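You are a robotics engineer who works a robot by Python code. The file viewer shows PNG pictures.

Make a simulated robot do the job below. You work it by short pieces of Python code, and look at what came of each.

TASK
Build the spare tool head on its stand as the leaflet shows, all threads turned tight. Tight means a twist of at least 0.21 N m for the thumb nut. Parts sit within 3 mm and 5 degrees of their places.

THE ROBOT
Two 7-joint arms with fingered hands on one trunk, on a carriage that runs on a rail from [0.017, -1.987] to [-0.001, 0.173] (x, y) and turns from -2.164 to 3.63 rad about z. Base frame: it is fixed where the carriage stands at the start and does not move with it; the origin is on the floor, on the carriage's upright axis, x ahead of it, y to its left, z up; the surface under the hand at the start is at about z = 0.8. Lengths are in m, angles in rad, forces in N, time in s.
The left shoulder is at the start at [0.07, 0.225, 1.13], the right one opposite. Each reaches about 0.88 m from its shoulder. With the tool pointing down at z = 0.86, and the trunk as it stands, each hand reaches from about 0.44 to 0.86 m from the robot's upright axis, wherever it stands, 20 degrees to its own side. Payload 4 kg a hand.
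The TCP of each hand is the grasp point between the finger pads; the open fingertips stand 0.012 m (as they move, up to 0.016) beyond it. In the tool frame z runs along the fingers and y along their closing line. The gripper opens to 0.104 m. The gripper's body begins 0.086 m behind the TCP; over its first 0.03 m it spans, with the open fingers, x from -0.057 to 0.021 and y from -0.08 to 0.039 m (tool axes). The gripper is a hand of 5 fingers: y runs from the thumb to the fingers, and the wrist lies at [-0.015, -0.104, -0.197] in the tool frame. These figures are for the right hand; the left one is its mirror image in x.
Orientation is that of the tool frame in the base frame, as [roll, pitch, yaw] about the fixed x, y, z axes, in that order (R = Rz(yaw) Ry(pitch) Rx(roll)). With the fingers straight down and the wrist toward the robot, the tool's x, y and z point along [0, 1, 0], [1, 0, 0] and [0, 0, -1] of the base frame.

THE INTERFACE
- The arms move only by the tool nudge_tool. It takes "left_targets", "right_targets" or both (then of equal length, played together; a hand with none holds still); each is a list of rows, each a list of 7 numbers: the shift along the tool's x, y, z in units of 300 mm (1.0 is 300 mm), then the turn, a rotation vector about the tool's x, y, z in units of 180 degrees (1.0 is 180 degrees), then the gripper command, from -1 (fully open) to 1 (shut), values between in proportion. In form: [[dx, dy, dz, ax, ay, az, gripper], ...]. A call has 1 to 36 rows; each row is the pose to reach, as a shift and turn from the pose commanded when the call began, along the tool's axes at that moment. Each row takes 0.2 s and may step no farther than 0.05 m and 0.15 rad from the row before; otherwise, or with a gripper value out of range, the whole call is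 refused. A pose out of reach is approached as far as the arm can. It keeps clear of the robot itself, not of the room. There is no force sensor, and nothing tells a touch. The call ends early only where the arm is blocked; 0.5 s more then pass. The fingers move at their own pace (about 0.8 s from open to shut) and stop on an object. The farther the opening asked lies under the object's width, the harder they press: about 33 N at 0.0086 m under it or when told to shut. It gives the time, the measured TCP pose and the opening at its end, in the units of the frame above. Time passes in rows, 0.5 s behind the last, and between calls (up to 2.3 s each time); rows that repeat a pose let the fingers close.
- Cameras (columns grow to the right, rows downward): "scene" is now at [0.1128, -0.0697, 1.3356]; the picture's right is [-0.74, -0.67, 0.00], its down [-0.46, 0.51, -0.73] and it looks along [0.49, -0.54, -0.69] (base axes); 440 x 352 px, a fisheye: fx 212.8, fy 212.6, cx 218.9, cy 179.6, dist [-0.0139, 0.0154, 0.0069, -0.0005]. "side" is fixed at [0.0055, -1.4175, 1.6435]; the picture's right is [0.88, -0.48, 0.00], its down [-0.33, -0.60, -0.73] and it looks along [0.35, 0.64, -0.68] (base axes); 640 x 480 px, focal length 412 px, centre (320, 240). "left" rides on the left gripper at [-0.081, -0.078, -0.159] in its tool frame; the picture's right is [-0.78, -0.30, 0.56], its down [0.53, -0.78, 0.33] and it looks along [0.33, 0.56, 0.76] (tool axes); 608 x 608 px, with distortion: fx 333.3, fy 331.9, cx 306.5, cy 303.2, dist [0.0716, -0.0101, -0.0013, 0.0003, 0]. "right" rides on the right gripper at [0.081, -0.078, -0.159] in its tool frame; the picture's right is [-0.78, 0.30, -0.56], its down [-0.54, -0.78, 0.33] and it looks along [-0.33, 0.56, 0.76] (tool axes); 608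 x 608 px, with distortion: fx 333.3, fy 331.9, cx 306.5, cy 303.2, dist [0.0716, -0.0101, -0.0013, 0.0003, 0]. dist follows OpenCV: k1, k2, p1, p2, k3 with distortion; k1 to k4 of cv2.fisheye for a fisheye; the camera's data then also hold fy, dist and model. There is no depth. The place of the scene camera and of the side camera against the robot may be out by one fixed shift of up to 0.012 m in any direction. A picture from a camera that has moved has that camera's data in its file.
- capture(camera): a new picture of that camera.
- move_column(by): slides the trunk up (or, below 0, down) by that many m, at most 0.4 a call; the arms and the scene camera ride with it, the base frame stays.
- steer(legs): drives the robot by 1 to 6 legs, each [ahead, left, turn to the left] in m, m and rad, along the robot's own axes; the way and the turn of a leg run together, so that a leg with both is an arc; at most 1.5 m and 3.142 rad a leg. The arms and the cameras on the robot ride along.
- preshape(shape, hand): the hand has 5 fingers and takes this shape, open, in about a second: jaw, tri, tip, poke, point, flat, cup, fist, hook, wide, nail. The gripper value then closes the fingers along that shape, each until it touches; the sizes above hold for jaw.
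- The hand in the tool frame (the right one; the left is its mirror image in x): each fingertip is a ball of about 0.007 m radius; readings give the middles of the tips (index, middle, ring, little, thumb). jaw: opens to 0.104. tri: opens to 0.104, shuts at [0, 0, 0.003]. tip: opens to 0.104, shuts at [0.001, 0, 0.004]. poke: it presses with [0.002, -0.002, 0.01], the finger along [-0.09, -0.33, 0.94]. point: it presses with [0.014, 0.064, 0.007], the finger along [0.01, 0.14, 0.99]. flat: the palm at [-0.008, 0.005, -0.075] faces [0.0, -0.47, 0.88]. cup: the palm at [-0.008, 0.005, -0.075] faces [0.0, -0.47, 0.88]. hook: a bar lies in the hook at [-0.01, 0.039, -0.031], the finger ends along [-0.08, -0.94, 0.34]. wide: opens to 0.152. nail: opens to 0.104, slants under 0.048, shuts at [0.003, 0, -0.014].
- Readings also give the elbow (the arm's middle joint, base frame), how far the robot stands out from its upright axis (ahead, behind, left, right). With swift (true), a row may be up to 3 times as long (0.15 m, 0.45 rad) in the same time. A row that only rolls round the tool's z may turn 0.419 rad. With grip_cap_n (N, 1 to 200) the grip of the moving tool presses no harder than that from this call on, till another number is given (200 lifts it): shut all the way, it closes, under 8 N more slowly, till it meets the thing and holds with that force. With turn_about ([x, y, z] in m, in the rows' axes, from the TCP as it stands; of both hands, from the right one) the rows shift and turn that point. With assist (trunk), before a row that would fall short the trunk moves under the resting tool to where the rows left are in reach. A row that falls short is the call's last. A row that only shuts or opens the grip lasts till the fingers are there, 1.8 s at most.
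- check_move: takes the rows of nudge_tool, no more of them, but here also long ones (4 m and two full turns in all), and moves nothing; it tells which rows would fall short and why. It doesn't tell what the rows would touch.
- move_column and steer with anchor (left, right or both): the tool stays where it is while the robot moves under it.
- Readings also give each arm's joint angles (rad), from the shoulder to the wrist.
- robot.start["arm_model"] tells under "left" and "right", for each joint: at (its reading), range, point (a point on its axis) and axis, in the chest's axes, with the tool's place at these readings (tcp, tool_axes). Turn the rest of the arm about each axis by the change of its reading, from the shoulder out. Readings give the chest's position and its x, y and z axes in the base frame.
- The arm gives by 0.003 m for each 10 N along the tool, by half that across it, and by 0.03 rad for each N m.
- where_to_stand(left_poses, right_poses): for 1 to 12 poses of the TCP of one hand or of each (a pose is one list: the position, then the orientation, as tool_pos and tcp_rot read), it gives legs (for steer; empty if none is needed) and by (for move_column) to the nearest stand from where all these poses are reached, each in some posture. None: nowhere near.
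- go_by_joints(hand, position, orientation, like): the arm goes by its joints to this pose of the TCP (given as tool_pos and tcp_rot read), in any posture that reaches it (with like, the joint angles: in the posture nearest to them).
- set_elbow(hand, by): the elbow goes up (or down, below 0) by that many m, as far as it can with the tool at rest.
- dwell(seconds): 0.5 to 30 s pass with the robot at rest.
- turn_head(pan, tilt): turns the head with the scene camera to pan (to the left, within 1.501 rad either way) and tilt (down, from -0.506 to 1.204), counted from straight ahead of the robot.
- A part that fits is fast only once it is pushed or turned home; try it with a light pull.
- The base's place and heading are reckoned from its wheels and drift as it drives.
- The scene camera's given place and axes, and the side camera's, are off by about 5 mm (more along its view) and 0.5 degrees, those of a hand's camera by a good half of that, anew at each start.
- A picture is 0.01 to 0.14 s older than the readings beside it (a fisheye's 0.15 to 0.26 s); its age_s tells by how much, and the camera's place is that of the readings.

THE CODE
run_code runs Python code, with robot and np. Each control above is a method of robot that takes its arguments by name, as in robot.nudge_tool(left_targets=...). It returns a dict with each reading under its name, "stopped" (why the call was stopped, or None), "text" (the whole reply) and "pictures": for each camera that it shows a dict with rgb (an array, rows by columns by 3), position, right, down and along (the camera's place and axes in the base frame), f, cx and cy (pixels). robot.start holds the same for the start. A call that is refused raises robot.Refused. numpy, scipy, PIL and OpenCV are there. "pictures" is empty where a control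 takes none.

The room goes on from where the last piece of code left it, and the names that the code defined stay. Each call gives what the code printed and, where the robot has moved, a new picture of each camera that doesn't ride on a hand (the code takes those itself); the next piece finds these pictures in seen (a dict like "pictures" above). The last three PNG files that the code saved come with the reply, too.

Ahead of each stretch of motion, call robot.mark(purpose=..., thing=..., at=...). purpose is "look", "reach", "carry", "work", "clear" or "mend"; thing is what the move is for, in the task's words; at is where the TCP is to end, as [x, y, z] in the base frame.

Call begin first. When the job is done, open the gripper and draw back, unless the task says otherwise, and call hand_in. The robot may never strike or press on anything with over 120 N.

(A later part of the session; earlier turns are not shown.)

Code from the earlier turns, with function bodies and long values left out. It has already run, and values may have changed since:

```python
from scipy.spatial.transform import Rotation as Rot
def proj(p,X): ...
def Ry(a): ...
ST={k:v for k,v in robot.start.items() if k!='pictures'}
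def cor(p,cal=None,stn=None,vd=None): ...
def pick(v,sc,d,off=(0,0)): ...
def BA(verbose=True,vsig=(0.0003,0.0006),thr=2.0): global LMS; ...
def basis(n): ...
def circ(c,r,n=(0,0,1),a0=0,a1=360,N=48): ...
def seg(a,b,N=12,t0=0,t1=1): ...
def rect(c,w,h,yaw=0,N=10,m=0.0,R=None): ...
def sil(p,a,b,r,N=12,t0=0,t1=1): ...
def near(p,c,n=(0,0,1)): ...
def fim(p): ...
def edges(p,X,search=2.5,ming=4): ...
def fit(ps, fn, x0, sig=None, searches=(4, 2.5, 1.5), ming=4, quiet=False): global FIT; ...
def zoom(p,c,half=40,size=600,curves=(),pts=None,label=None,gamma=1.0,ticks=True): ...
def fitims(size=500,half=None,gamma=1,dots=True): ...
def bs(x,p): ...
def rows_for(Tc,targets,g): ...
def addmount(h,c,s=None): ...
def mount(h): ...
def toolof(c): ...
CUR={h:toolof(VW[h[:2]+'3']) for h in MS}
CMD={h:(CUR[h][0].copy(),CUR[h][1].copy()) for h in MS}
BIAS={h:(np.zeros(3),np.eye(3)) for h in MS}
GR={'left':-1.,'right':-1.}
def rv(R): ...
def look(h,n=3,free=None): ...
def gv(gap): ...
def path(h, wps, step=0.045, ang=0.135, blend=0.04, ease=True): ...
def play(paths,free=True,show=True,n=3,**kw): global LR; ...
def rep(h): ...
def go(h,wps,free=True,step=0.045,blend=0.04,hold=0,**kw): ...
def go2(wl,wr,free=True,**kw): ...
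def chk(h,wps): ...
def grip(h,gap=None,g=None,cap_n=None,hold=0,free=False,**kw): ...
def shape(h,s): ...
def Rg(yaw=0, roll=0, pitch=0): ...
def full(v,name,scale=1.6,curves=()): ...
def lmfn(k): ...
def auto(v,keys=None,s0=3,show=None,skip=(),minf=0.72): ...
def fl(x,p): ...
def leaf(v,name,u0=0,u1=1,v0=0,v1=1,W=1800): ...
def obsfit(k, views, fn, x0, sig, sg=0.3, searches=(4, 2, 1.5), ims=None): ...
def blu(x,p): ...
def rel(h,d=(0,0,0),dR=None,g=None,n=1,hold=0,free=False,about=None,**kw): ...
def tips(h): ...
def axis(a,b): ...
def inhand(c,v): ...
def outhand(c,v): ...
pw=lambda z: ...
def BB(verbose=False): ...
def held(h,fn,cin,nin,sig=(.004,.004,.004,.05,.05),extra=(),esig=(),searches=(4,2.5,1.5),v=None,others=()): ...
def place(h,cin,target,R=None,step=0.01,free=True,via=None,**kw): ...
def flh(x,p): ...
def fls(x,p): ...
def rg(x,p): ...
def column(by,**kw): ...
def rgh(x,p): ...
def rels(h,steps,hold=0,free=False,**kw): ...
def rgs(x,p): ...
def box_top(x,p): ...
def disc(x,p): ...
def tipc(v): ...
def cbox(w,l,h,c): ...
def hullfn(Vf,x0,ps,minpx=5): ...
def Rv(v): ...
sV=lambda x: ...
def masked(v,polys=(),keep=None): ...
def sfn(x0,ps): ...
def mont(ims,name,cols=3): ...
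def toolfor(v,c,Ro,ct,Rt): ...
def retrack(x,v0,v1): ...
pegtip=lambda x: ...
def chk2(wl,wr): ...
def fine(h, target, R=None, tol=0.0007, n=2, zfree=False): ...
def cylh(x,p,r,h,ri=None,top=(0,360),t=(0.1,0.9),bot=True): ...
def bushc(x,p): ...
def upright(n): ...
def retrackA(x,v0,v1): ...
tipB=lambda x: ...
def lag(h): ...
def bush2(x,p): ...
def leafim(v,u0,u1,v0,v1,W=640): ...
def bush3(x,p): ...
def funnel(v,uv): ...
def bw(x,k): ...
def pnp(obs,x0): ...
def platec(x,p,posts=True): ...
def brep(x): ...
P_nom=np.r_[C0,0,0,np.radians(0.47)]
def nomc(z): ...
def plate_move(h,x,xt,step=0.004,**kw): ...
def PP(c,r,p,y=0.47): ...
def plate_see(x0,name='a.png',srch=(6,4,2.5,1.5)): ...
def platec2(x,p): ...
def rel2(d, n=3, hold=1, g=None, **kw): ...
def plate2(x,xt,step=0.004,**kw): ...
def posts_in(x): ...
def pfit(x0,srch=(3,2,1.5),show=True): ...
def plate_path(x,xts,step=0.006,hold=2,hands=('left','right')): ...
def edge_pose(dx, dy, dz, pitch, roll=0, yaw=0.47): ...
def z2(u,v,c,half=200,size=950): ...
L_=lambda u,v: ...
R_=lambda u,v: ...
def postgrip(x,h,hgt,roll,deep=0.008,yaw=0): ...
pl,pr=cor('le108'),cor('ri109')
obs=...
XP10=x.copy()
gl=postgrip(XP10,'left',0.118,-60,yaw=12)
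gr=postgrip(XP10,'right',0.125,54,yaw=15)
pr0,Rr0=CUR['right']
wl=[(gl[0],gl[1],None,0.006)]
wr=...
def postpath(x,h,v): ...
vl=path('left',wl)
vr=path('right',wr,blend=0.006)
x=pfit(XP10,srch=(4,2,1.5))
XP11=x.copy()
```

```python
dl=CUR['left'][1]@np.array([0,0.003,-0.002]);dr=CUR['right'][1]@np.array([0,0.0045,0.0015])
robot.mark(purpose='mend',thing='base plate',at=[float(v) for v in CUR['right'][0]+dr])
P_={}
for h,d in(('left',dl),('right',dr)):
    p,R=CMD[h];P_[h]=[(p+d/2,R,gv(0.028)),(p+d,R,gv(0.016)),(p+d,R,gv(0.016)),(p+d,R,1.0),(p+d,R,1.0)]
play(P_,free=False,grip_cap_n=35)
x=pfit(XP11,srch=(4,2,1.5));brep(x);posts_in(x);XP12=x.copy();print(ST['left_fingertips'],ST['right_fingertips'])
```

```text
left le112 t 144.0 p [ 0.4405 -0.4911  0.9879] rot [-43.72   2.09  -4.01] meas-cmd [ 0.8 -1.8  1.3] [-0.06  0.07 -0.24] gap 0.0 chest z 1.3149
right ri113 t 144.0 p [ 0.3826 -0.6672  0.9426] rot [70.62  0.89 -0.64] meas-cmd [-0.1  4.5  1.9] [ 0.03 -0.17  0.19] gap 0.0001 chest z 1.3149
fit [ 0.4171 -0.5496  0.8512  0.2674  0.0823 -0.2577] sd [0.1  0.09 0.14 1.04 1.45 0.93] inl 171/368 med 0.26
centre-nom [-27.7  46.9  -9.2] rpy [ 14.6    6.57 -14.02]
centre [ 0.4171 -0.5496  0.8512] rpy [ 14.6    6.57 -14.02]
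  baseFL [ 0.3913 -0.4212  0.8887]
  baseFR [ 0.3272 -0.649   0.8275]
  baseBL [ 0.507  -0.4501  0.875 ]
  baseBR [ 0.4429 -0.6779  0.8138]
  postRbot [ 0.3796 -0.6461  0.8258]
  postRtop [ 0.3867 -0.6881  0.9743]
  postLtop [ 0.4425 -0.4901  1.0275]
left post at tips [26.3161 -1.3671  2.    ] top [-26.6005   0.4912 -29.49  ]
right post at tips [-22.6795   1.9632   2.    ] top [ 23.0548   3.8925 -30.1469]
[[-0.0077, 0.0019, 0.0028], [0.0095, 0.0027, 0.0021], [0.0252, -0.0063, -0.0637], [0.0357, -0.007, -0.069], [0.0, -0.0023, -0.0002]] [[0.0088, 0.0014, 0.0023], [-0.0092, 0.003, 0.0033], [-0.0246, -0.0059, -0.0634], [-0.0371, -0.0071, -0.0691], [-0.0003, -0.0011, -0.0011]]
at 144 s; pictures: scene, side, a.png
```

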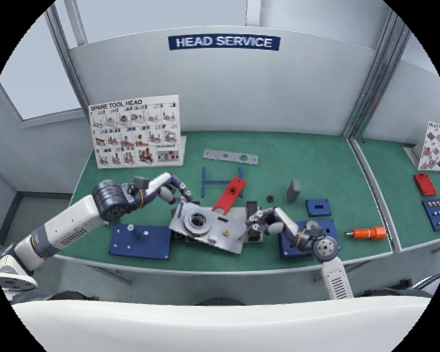

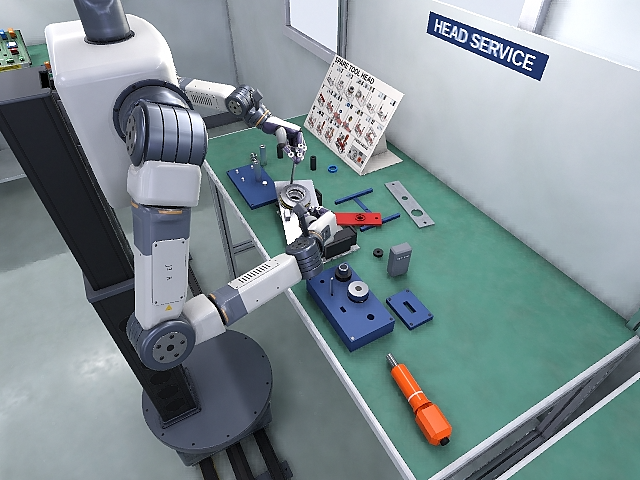

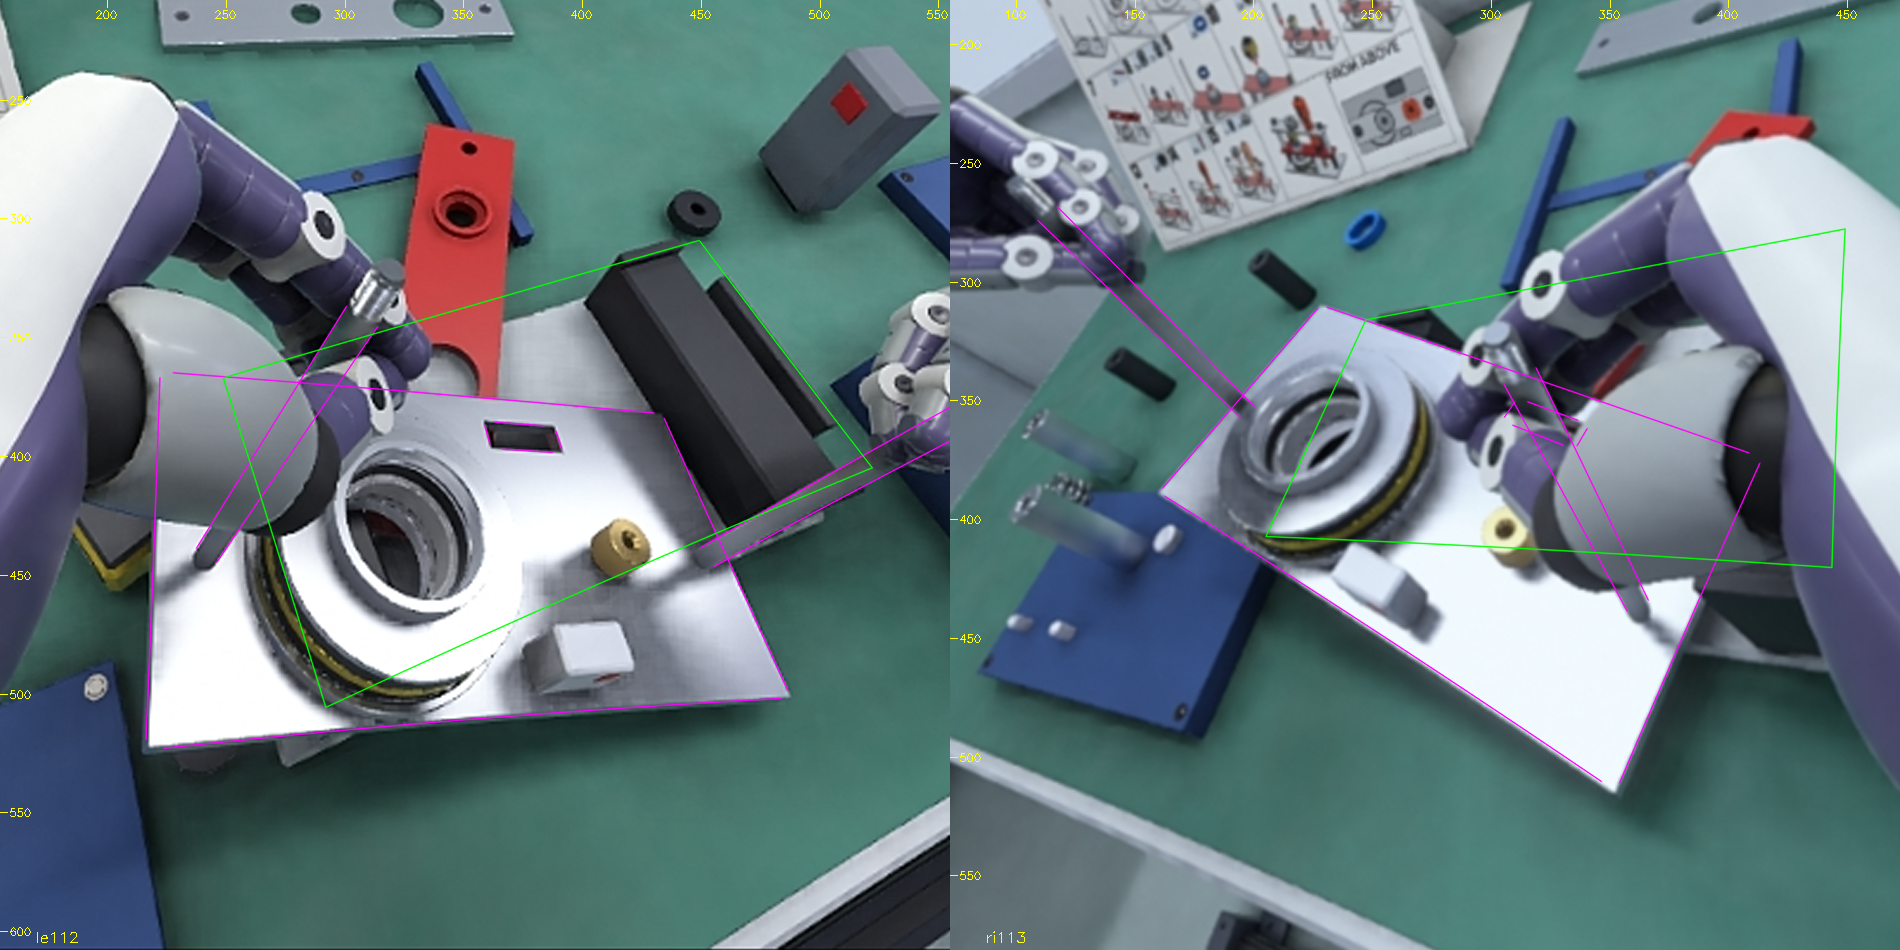

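```python
x1=XP12.copy();x1[:3]+=[0,0.003,0.004]
x2=PP([0.424,-0.541,0.872],4,2,-9)
x3=PP([0.440,-0.545,0.881],0,0,0.47)
P_=plate_path(XP12,[x1,x2,x3],step=0.005,hold=1)
def plate_path(x,xts,step=0.006,hold=2,hands=('left','right'),ang=1.5):
    P_={h:[] for h in hands};X=[x]+list(xts);seq=[]
    for a,b in zip(X[:-1],X[1:]):
        n=int(max(np.linalg.norm(b[:3]-a[:3])/step,np.linalg.norm(rv(Rv(b[3:6])@Rv(a[3:6]).T))/ang))+1
        seq+=[a+(b-a)*i/n for i in range(1,n+1)]
    for h in hands:
        p0,R0=CUR[h];c,Rc=CMD[h]
        for q in seq:
            Q=Rv(q[3:6])@Rv(x[3:6]).T;P_[h].append((c+(q[:3]+Q@(p0-x[:3])-p0),Q@Rc,GR[h]))
        P_[h]+=[P_[h][-1]]*hold
    return P_
P_=plate_path(XP12,[x1,x2,x3],step=0.005,hold=1);print(len(P_['left']),P_['left'][-1][0],P_['right'][-1][0])
chk2([q[:2] for q in P_['left']],[q[:2] for q in P_['right']])
```

```text
20 [ 0.4312 -0.4485  0.9963] [ 0.4255 -0.6454  0.9973]
every row is in reach
at 144 s; pictures: scene, side
```

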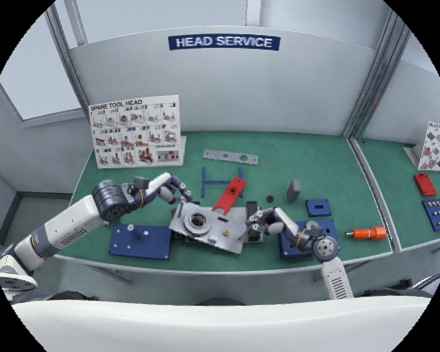

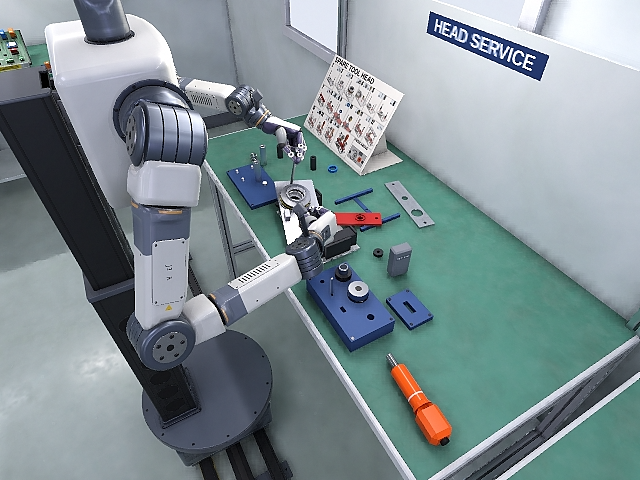

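```python
robot.mark(purpose='mend',thing='base plate',at=[float(v) for v in P_['right'][-1][0]])
play(P_,free=False)
x=pfit(x3,srch=(10,6,4,2,1.5));brep(x);posts_in(x);XP13=x.copy();print(ST['left_fingertips'],ST['right_fingertips'])
```

```text
left le114 t 148.5 p [ 0.4312 -0.45    0.998 ] rot [-59.1   -1.49  11.33] meas-cmd [-0.1 -1.5  1.7] [ 0.05  0.25 -0.19] gap 0.0 chest z 1.3146
right ri115 t 148.5 p [ 0.4265 -0.6413  0.9958] rot [54.99 -1.67 14.69] meas-cmd [ 1.1  4.1 -1.5] [0.07 0.23 0.09] gap 0.0001 chest z 1.3146
fit [ 0.4423 -0.5431  0.8771  0.0149 -0.0174  0.015 ] sd [0.08 0.08 0.14 0.95 1.23 0.75] inl 220/368 med 0.19
centre-nom [-2.5 53.5 16.6] rpy [ 0.84 -1.    0.85]
centre [ 0.4423 -0.5431  0.8771] rpy [ 0.84 -1.    0.85]
  baseFL [ 0.3804 -0.4218  0.8778]
  baseFR [ 0.3841 -0.6661  0.8742]
  baseBL [ 0.5004 -0.42    0.8799]
  baseBR [ 0.5041 -0.6643  0.8763]
  postRbot [ 0.4339 -0.6494  0.8753]
  postRtop [ 0.4312 -0.6517  1.0298]
  postLtop [ 0.428  -0.4393  1.0329]
left post at tips [26.2353 -0.468   2.    ] top [-24.2835  -0.1071 -27.4631]
right post at tips [-21.4824   2.4066   2.    ] top [ 21.3622   2.8591 -28.6587]
[[-0.0088, 0.0008, 0.0032], [0.0092, 0.0012, 0.0021], [0.0251, -0.004, -0.0653], [0.0375, -0.0058, -0.0699], [0.0, -0.0028, -0.0002]] [[0.009, 0.0018, 0.0032], [-0.0094, 0.002, 0.004], [-0.0249, -0.0037, -0.065], [-0.037, -0.0054, -0.0712], [-0.0002, -0.0014, -0.0001]]
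at 149 s; pictures: scene, side, a.png
```

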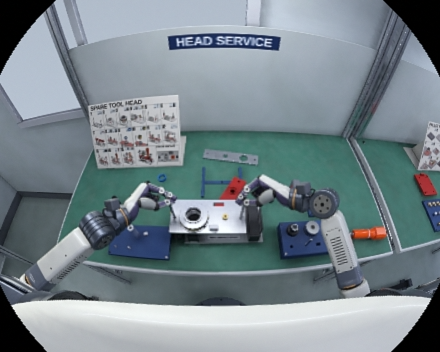

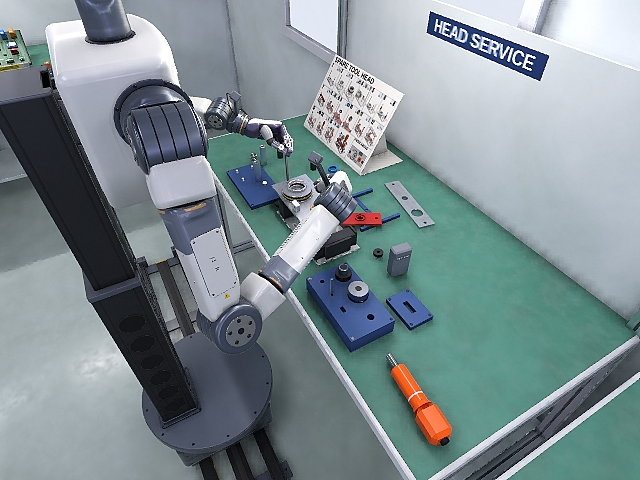

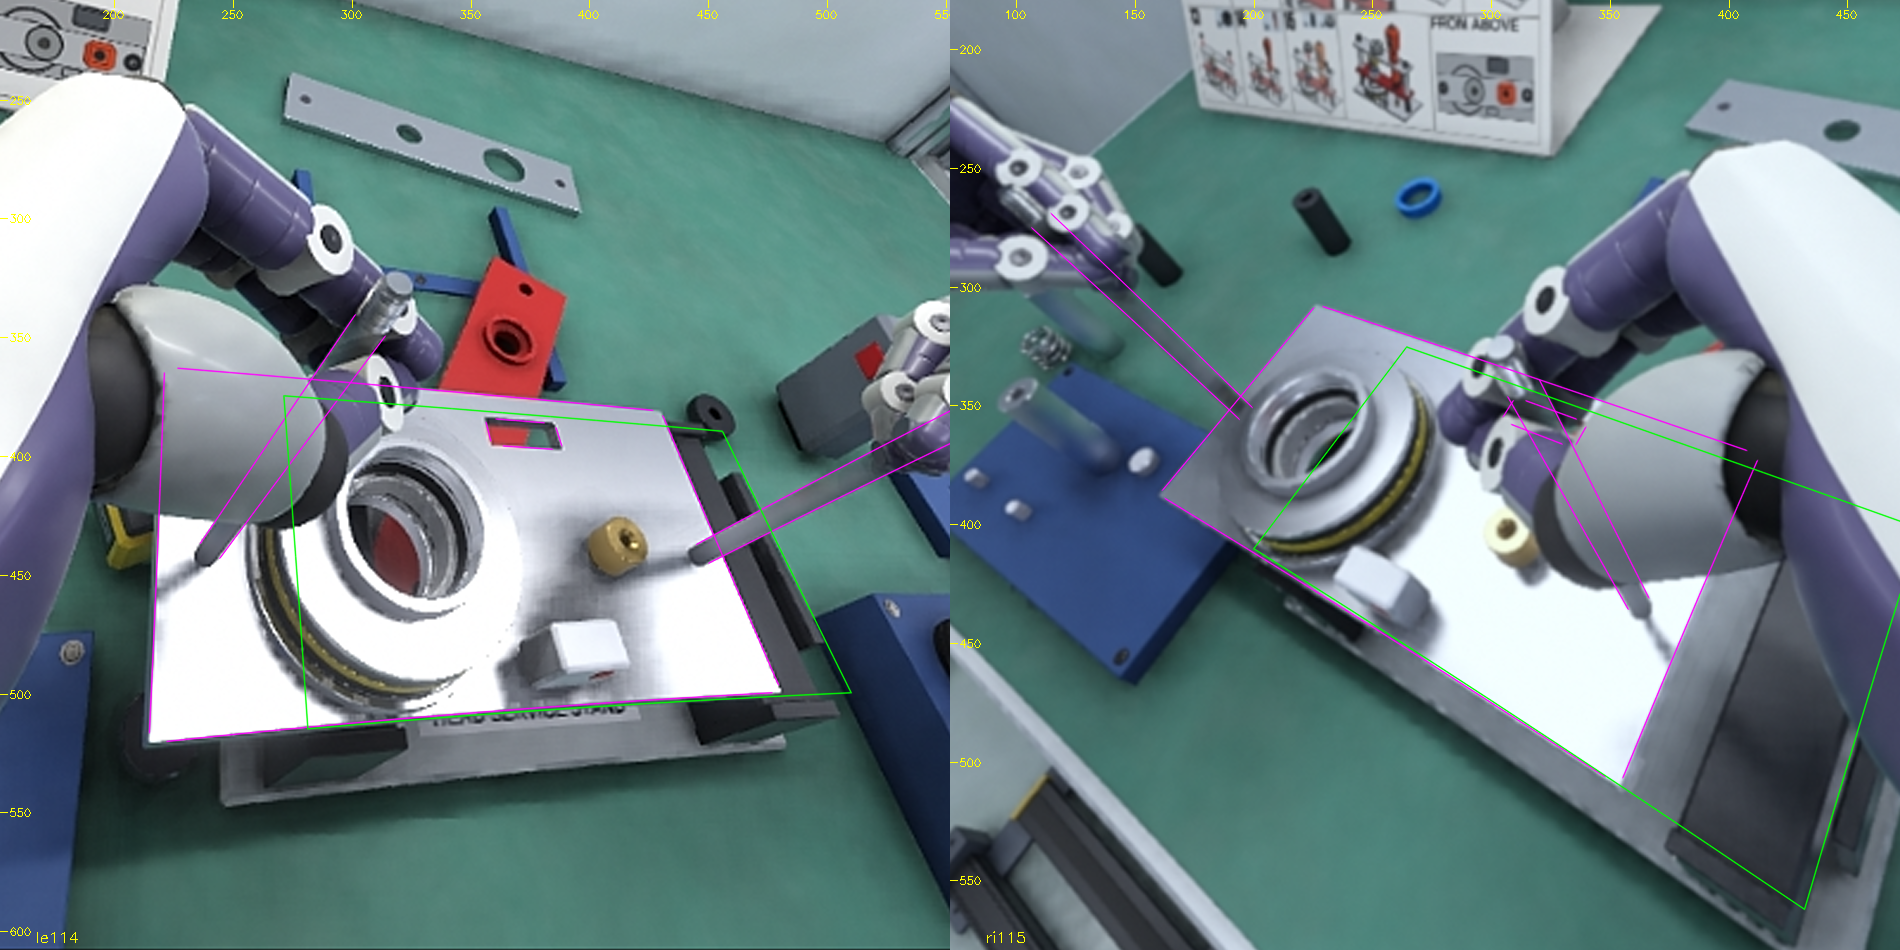

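```python
x1=P_nom.copy();x1[:3]+=[0,0.012,0.017];x2=P_nom.copy();x2[2]+=0.011
P_=plate_path(XP13,[x1,x2],step=0.008,hold=1)
robot.mark(purpose='mend',thing='base plate',at=[float(v) for v in P_['right'][-1][0]])
play(P_,free=False)
x=pfit(x2,srch=(8,5,3,2,1.5));brep(x);posts_in(x);XP14=x.copy()
```

```text
left le116 t 150.7 p [ 0.438 -0.503  0.99 ] rot [-59.74  -0.3   10.98] meas-cmd [ 1.5 -2.9  0.5] [ 0.05  0.3  -0.16] gap 0.0 chest z 1.3146
right ri117 t 150.7 p [ 0.4285 -0.6936  0.9904] rot [54.45 -0.61 14.41] meas-cmd [-0.9  3.4 -3. ] [0.14 0.12 0.18] gap 0.0001 chest z 1.3146
fit [ 0.4452 -0.5982  0.8707 -0.0031 -0.0094 -0.0016] sd [0.08 0.08 0.15 1.   1.26 0.77] inl 209/368 med 0.18
centre-nom [ 0.5 -1.7 10.3] rpy [-0.18 -0.54 -0.09]
centre [ 0.4452 -0.5982  0.8707] rpy [-0.18 -0.54 -0.09]
  baseFL [ 0.3854 -0.4759  0.8698]
  baseFR [ 0.385  -0.7203  0.8705]
  baseBL [ 0.5054 -0.4761  0.8709]
  baseBR [ 0.505  -0.7205  0.8717]
  postRbot [ 0.4351 -0.7043  0.871 ]
  postRtop [ 0.4336 -0.7039  1.0255]
  postLtop [ 0.4339 -0.4915  1.0248]
left post at tips [26.825  -1.4246  2.    ] top [-24.0313  -1.6243 -27.9989]
right post at tips [-22.6183   2.6053   2.    ] top [ 21.9679   2.7314 -29.5021]
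at 151 s; pictures: scene, side, a.png
```

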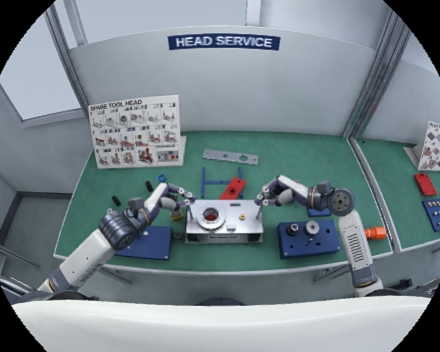

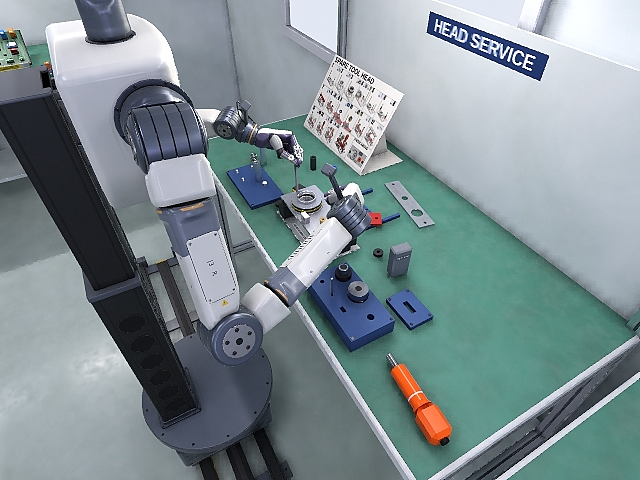

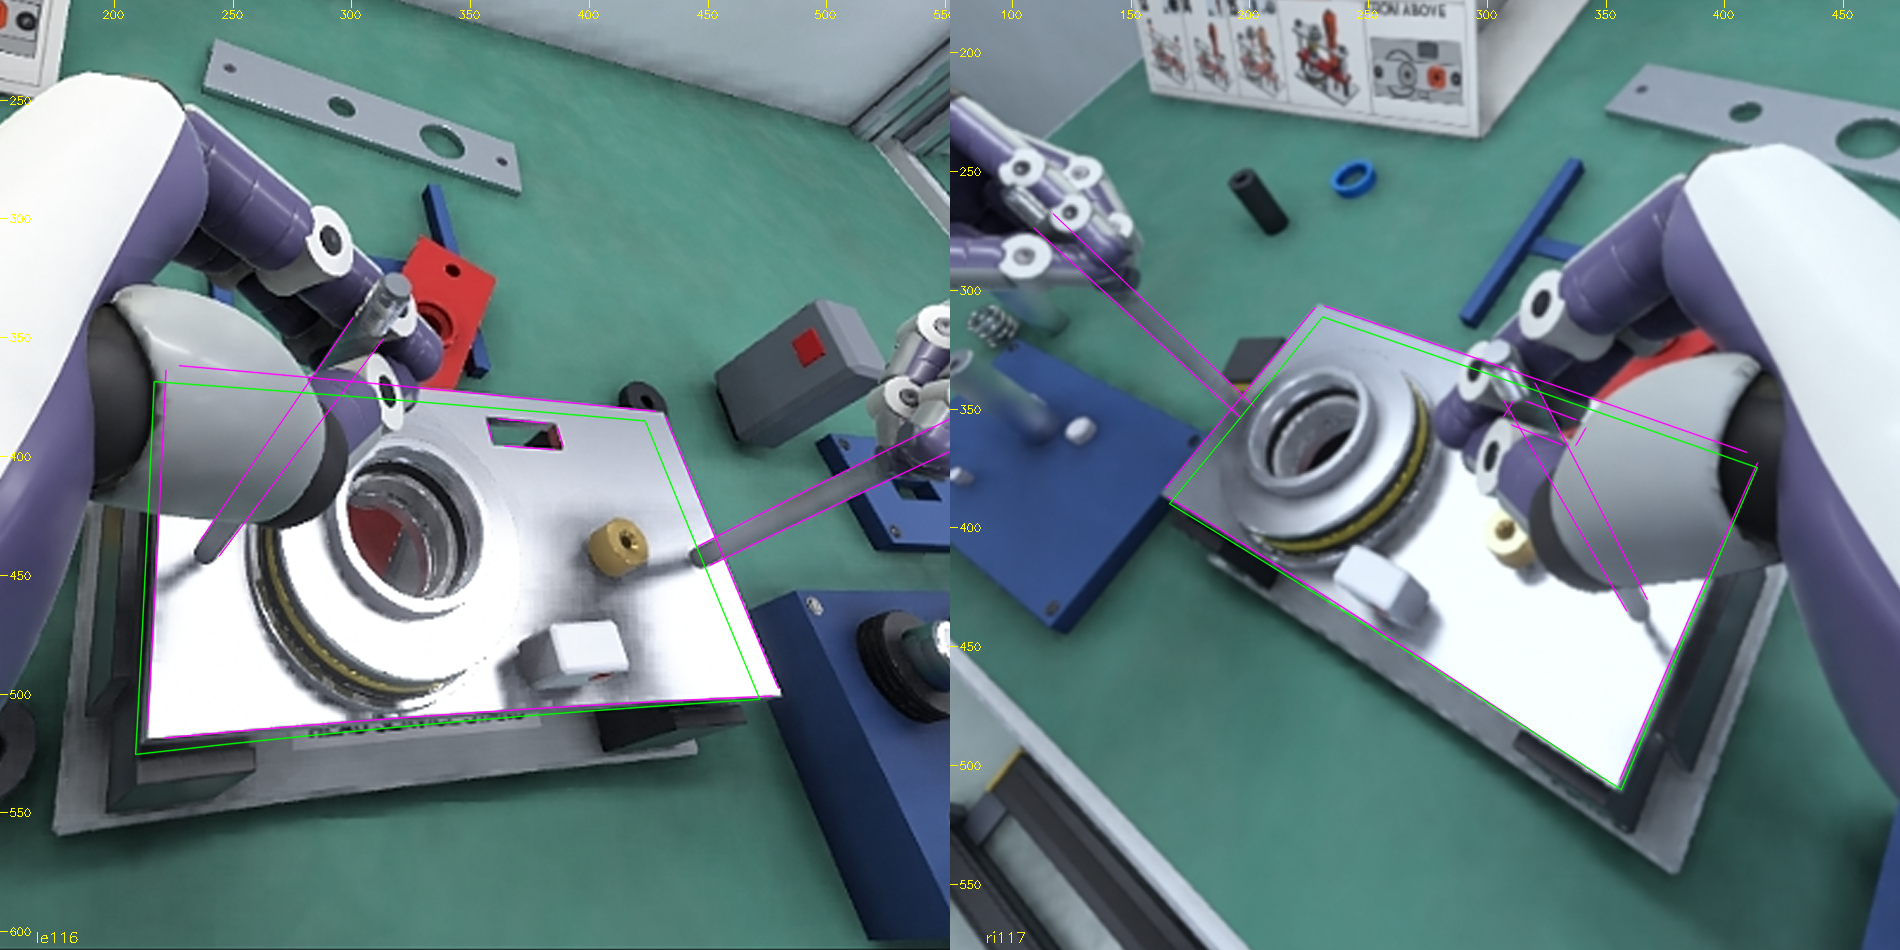

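```python
x2=P_nom.copy();x2[2]+=0.0055
P_=plate_path(XP14,[x2],step=0.003,hold=1)
robot.mark(purpose='mend',thing='base plate',at=[float(v) for v in P_['right'][-1][0]])
play(P_,free=False)
x=pfit(x2,srch=(5,3,2,1.5));brep(x);posts_in(x);XP15=x.copy()
```

```text
left le118 t 151.5 p [ 0.4358 -0.5002  0.9857] rot [-59.4    0.05  11.28] meas-cmd [-0.4 -1.4  0.6] [ 0.13  0.17 -0.42] gap 0.0 chest z 1.3146
right ri119 t 151.5 p [ 0.4295 -0.69    0.9853] rot [55.03  0.05 15.08] meas-cmd [-1.5  5.9 -3.1] [0.35 0.37 0.29] gap 0.0001 chest z 1.3146
fit [ 0.4446 -0.5956  0.866  -0.0005 -0.0015  0.0074] sd [0.08 0.08 0.15 1.05 1.36 0.72] inl 223/368 med 0.18
centre-nom [-0.2  0.9  5.5] rpy [-0.03 -0.08  0.43]
centre [ 0.4446 -0.5956  0.866 ] rpy [-0.03 -0.08  0.43]
  baseFL [ 0.3837 -0.4738  0.8658]
  baseFR [ 0.3855 -0.7182  0.8659]
  baseBL [ 0.5037 -0.473   0.866 ]
  baseBR [ 0.5055 -0.7173  0.8661]
  postRbot [ 0.4354 -0.7019  0.866 ]
  postRtop [ 0.4352 -0.7018  1.0205]
  postLtop [ 0.4336 -0.4894  1.0204]
left post at tips [25.0158  0.0911  2.    ] top [-24.2518  -0.0371 -27.1915]
right post at tips [-25.4113   2.5039   2.    ] top [ 21.4388   2.3826 -30.7054]
at 151 s; pictures: scene, side, a.png
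```

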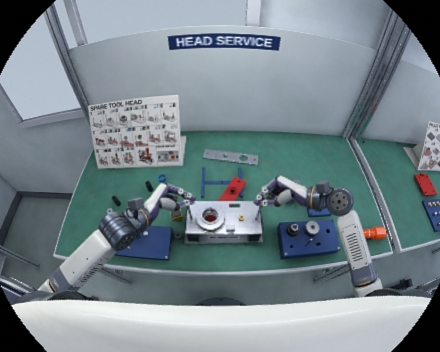

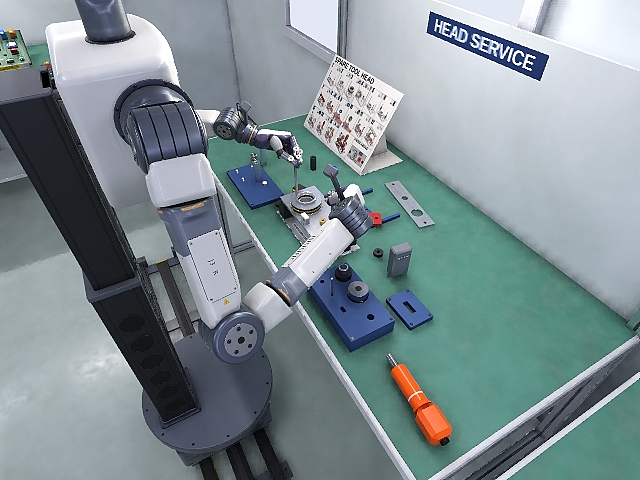

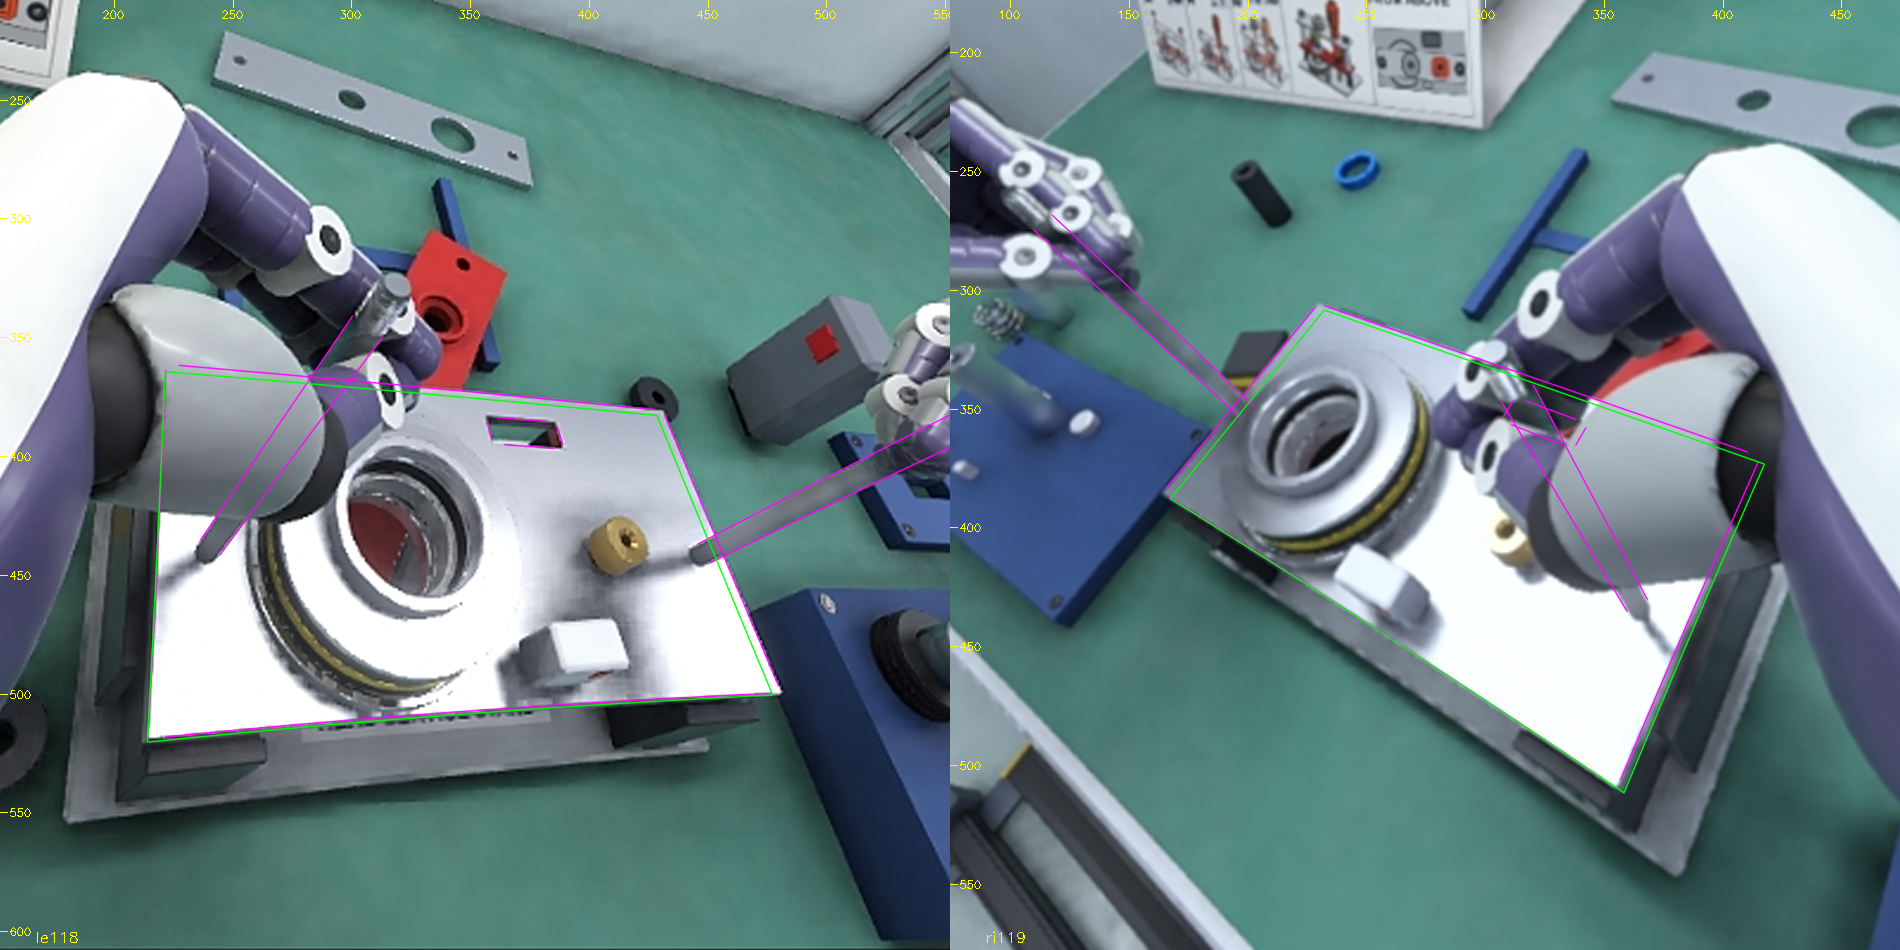

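```python
x2=XP15.copy();x2[:3]+=[0.0001,-0.0004,-0.008]
P_=plate_path(XP15,[x2],step=0.002,hold=1)
robot.mark(purpose='mend',thing='base plate',at=[float(v) for v in P_['right'][-1][0]])
play(P_,free=False)
x=pfit(P_nom,srch=(5,3,2,1.5));brep(x);posts_in(x);XP16=x.copy()
```

```text
left le120 t 152.9 p [ 0.4363 -0.5017  0.978 ] rot [-59.42  -0.13  11.29] meas-cmd [-0.  -2.4  0.9] [ 0.15 -0.01 -0.41] gap 0.0 chest z 1.3152
right ri121 t 152.9 p [ 0.4287 -0.6925  0.9784] rot [54.94 -0.14 15.08] meas-cmd [-2.4  3.8 -2.1] [0.32 0.17 0.29] gap 0.0001 chest z 1.3152
fit [ 0.4495 -0.5962  0.8596  0.0012 -0.0447  0.0081] sd [0.09 0.09 0.15 1.12 1.36 0.82] inl 197/368 med 0.23
centre-nom [ 4.7  0.3 -0.8] rpy [ 0.06 -2.56  0.46]
centre [ 0.4495 -0.5962  0.8596] rpy [ 0.06 -2.56  0.46]
  baseFL [ 0.3885 -0.4745  0.8571]
  baseFR [ 0.3905 -0.7189  0.8568]
  baseBL [ 0.5084 -0.4735  0.8624]
  baseBR [ 0.5104 -0.7179  0.8622]
  postRbot [ 0.4403 -0.7025  0.8591]
  postRtop [ 0.4334 -0.7027  1.0134]
  postLtop [ 0.4317 -0.4903  1.0136]
left post at tips [26.3205  0.2987  2.    ] top [-24.541   -2.1871 -28.5709]
right post at tips [-23.1504   4.3146   2.    ] top [ 22.3048   2.0482 -29.202 ]
at 153 s; pictures: scene, side, a.png
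```

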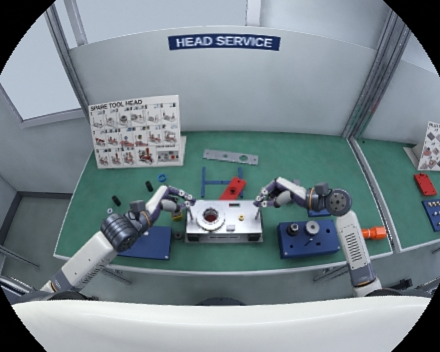

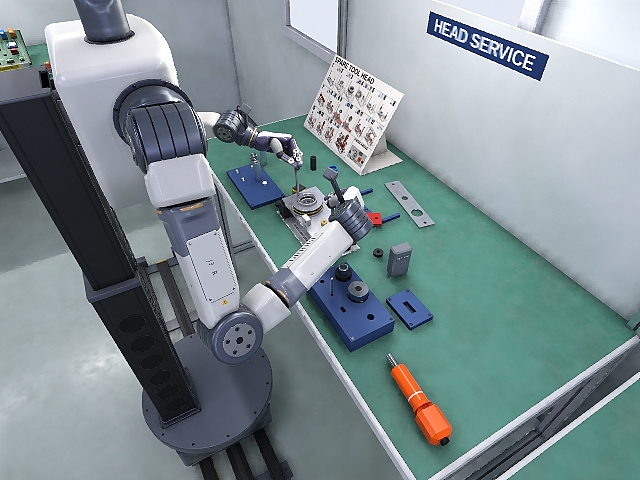

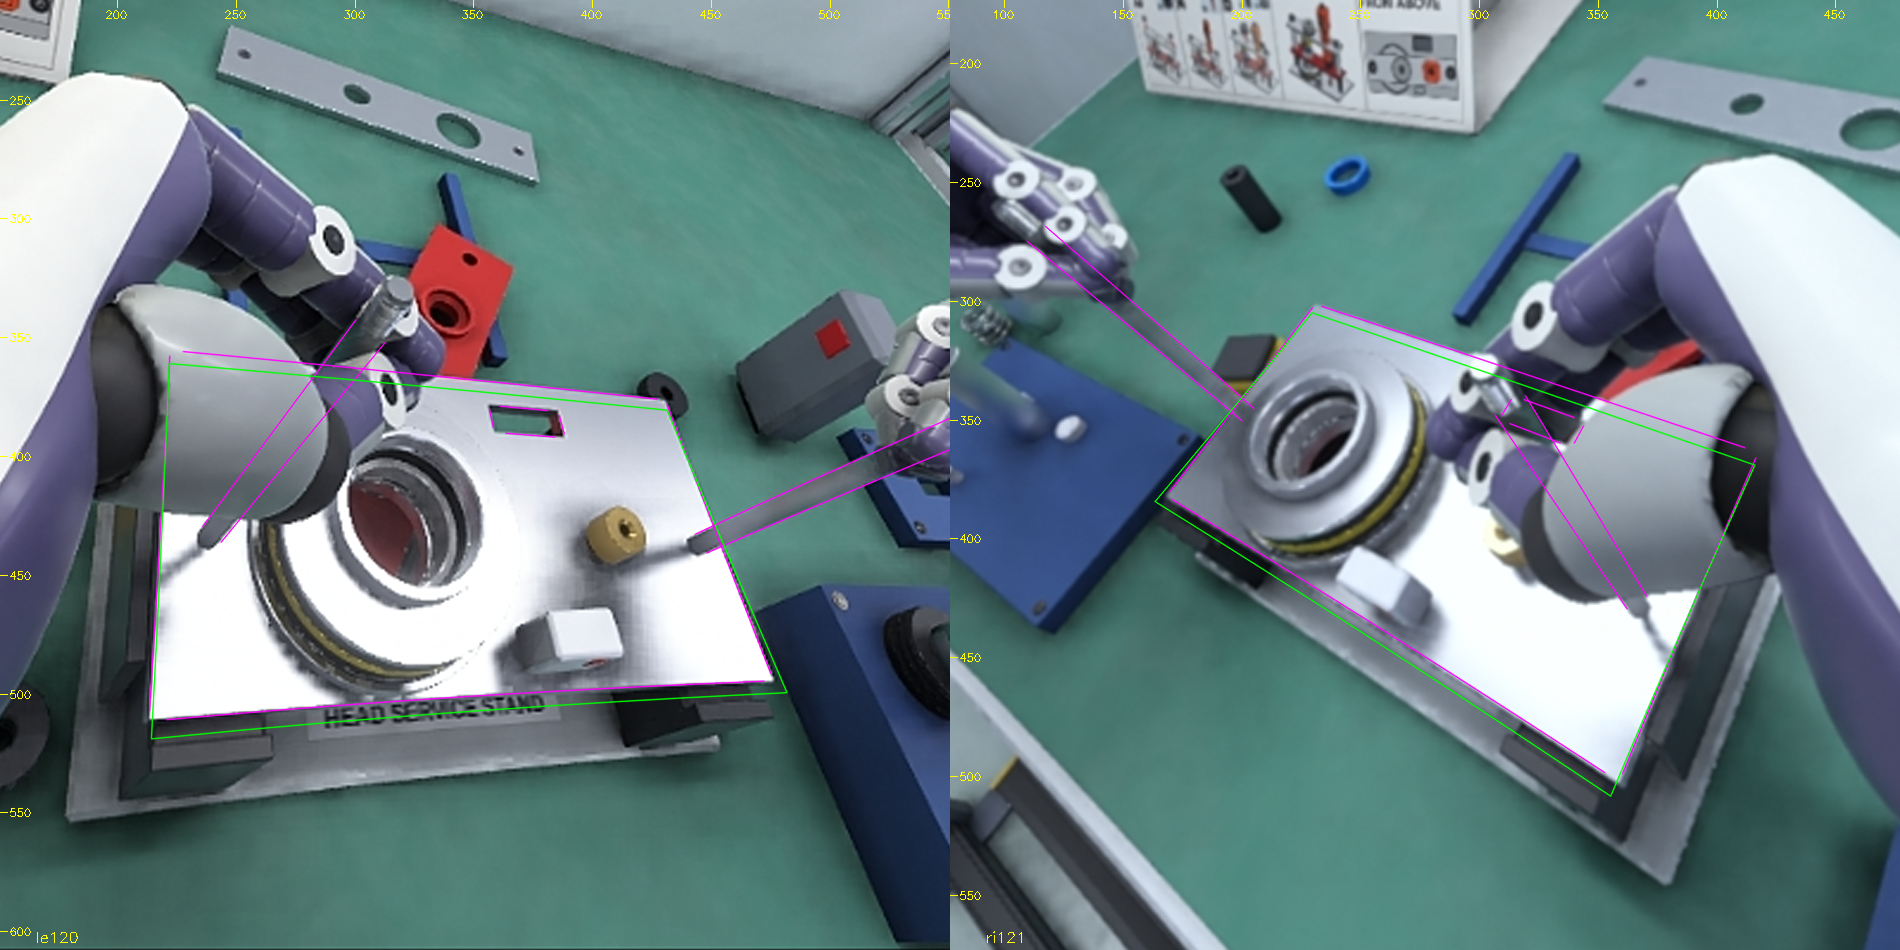

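```python
pl,pr=cor('le120'),cor('ri121')
ims=[]
for p,k in[(pl,'baseFL'),(pl,'baseFR'),(pl,'baseBR'),(pr,'baseFL'),(pr,'baseFR'),(pr,'baseBL')]:
    ims.append(zoom(p,bw(XP16,k),45,630,[(bw(XP16,k)[None],0),(bw(P_nom,k)[None],1)],gamma=0.6))
mont(ims,'a.png')
pl,pr=cor('le108'),cor('ri109')
ims=[zoom(pl,bw(P_nom,k),45,630,[(q,1) for q in nomc(0)],gamma=0.6) for k in ['baseBR','baseFR']]+[zoom(pr,bw(P_nom,k),55,630,[(q,1) for q in nomc(0)],gamma=0.6) for k in ['baseFR']]
pl,pr=cor('le106'),cor('ri107')
ims+=[zoom(pl,bw(P_nom,k),55,630,[(q,1) for q in nomc(0)],gamma=0.6) for k in ['baseBR']]+[zoom(pr,bw(P_nom,k),55,630,[(q,1) for q in nomc(0)],gamma=0.6) for k in ['baseFR','baseBL']]
mont(ims,'b.png')
```

```text
at 153 s; pictures: a.png, b.png
```

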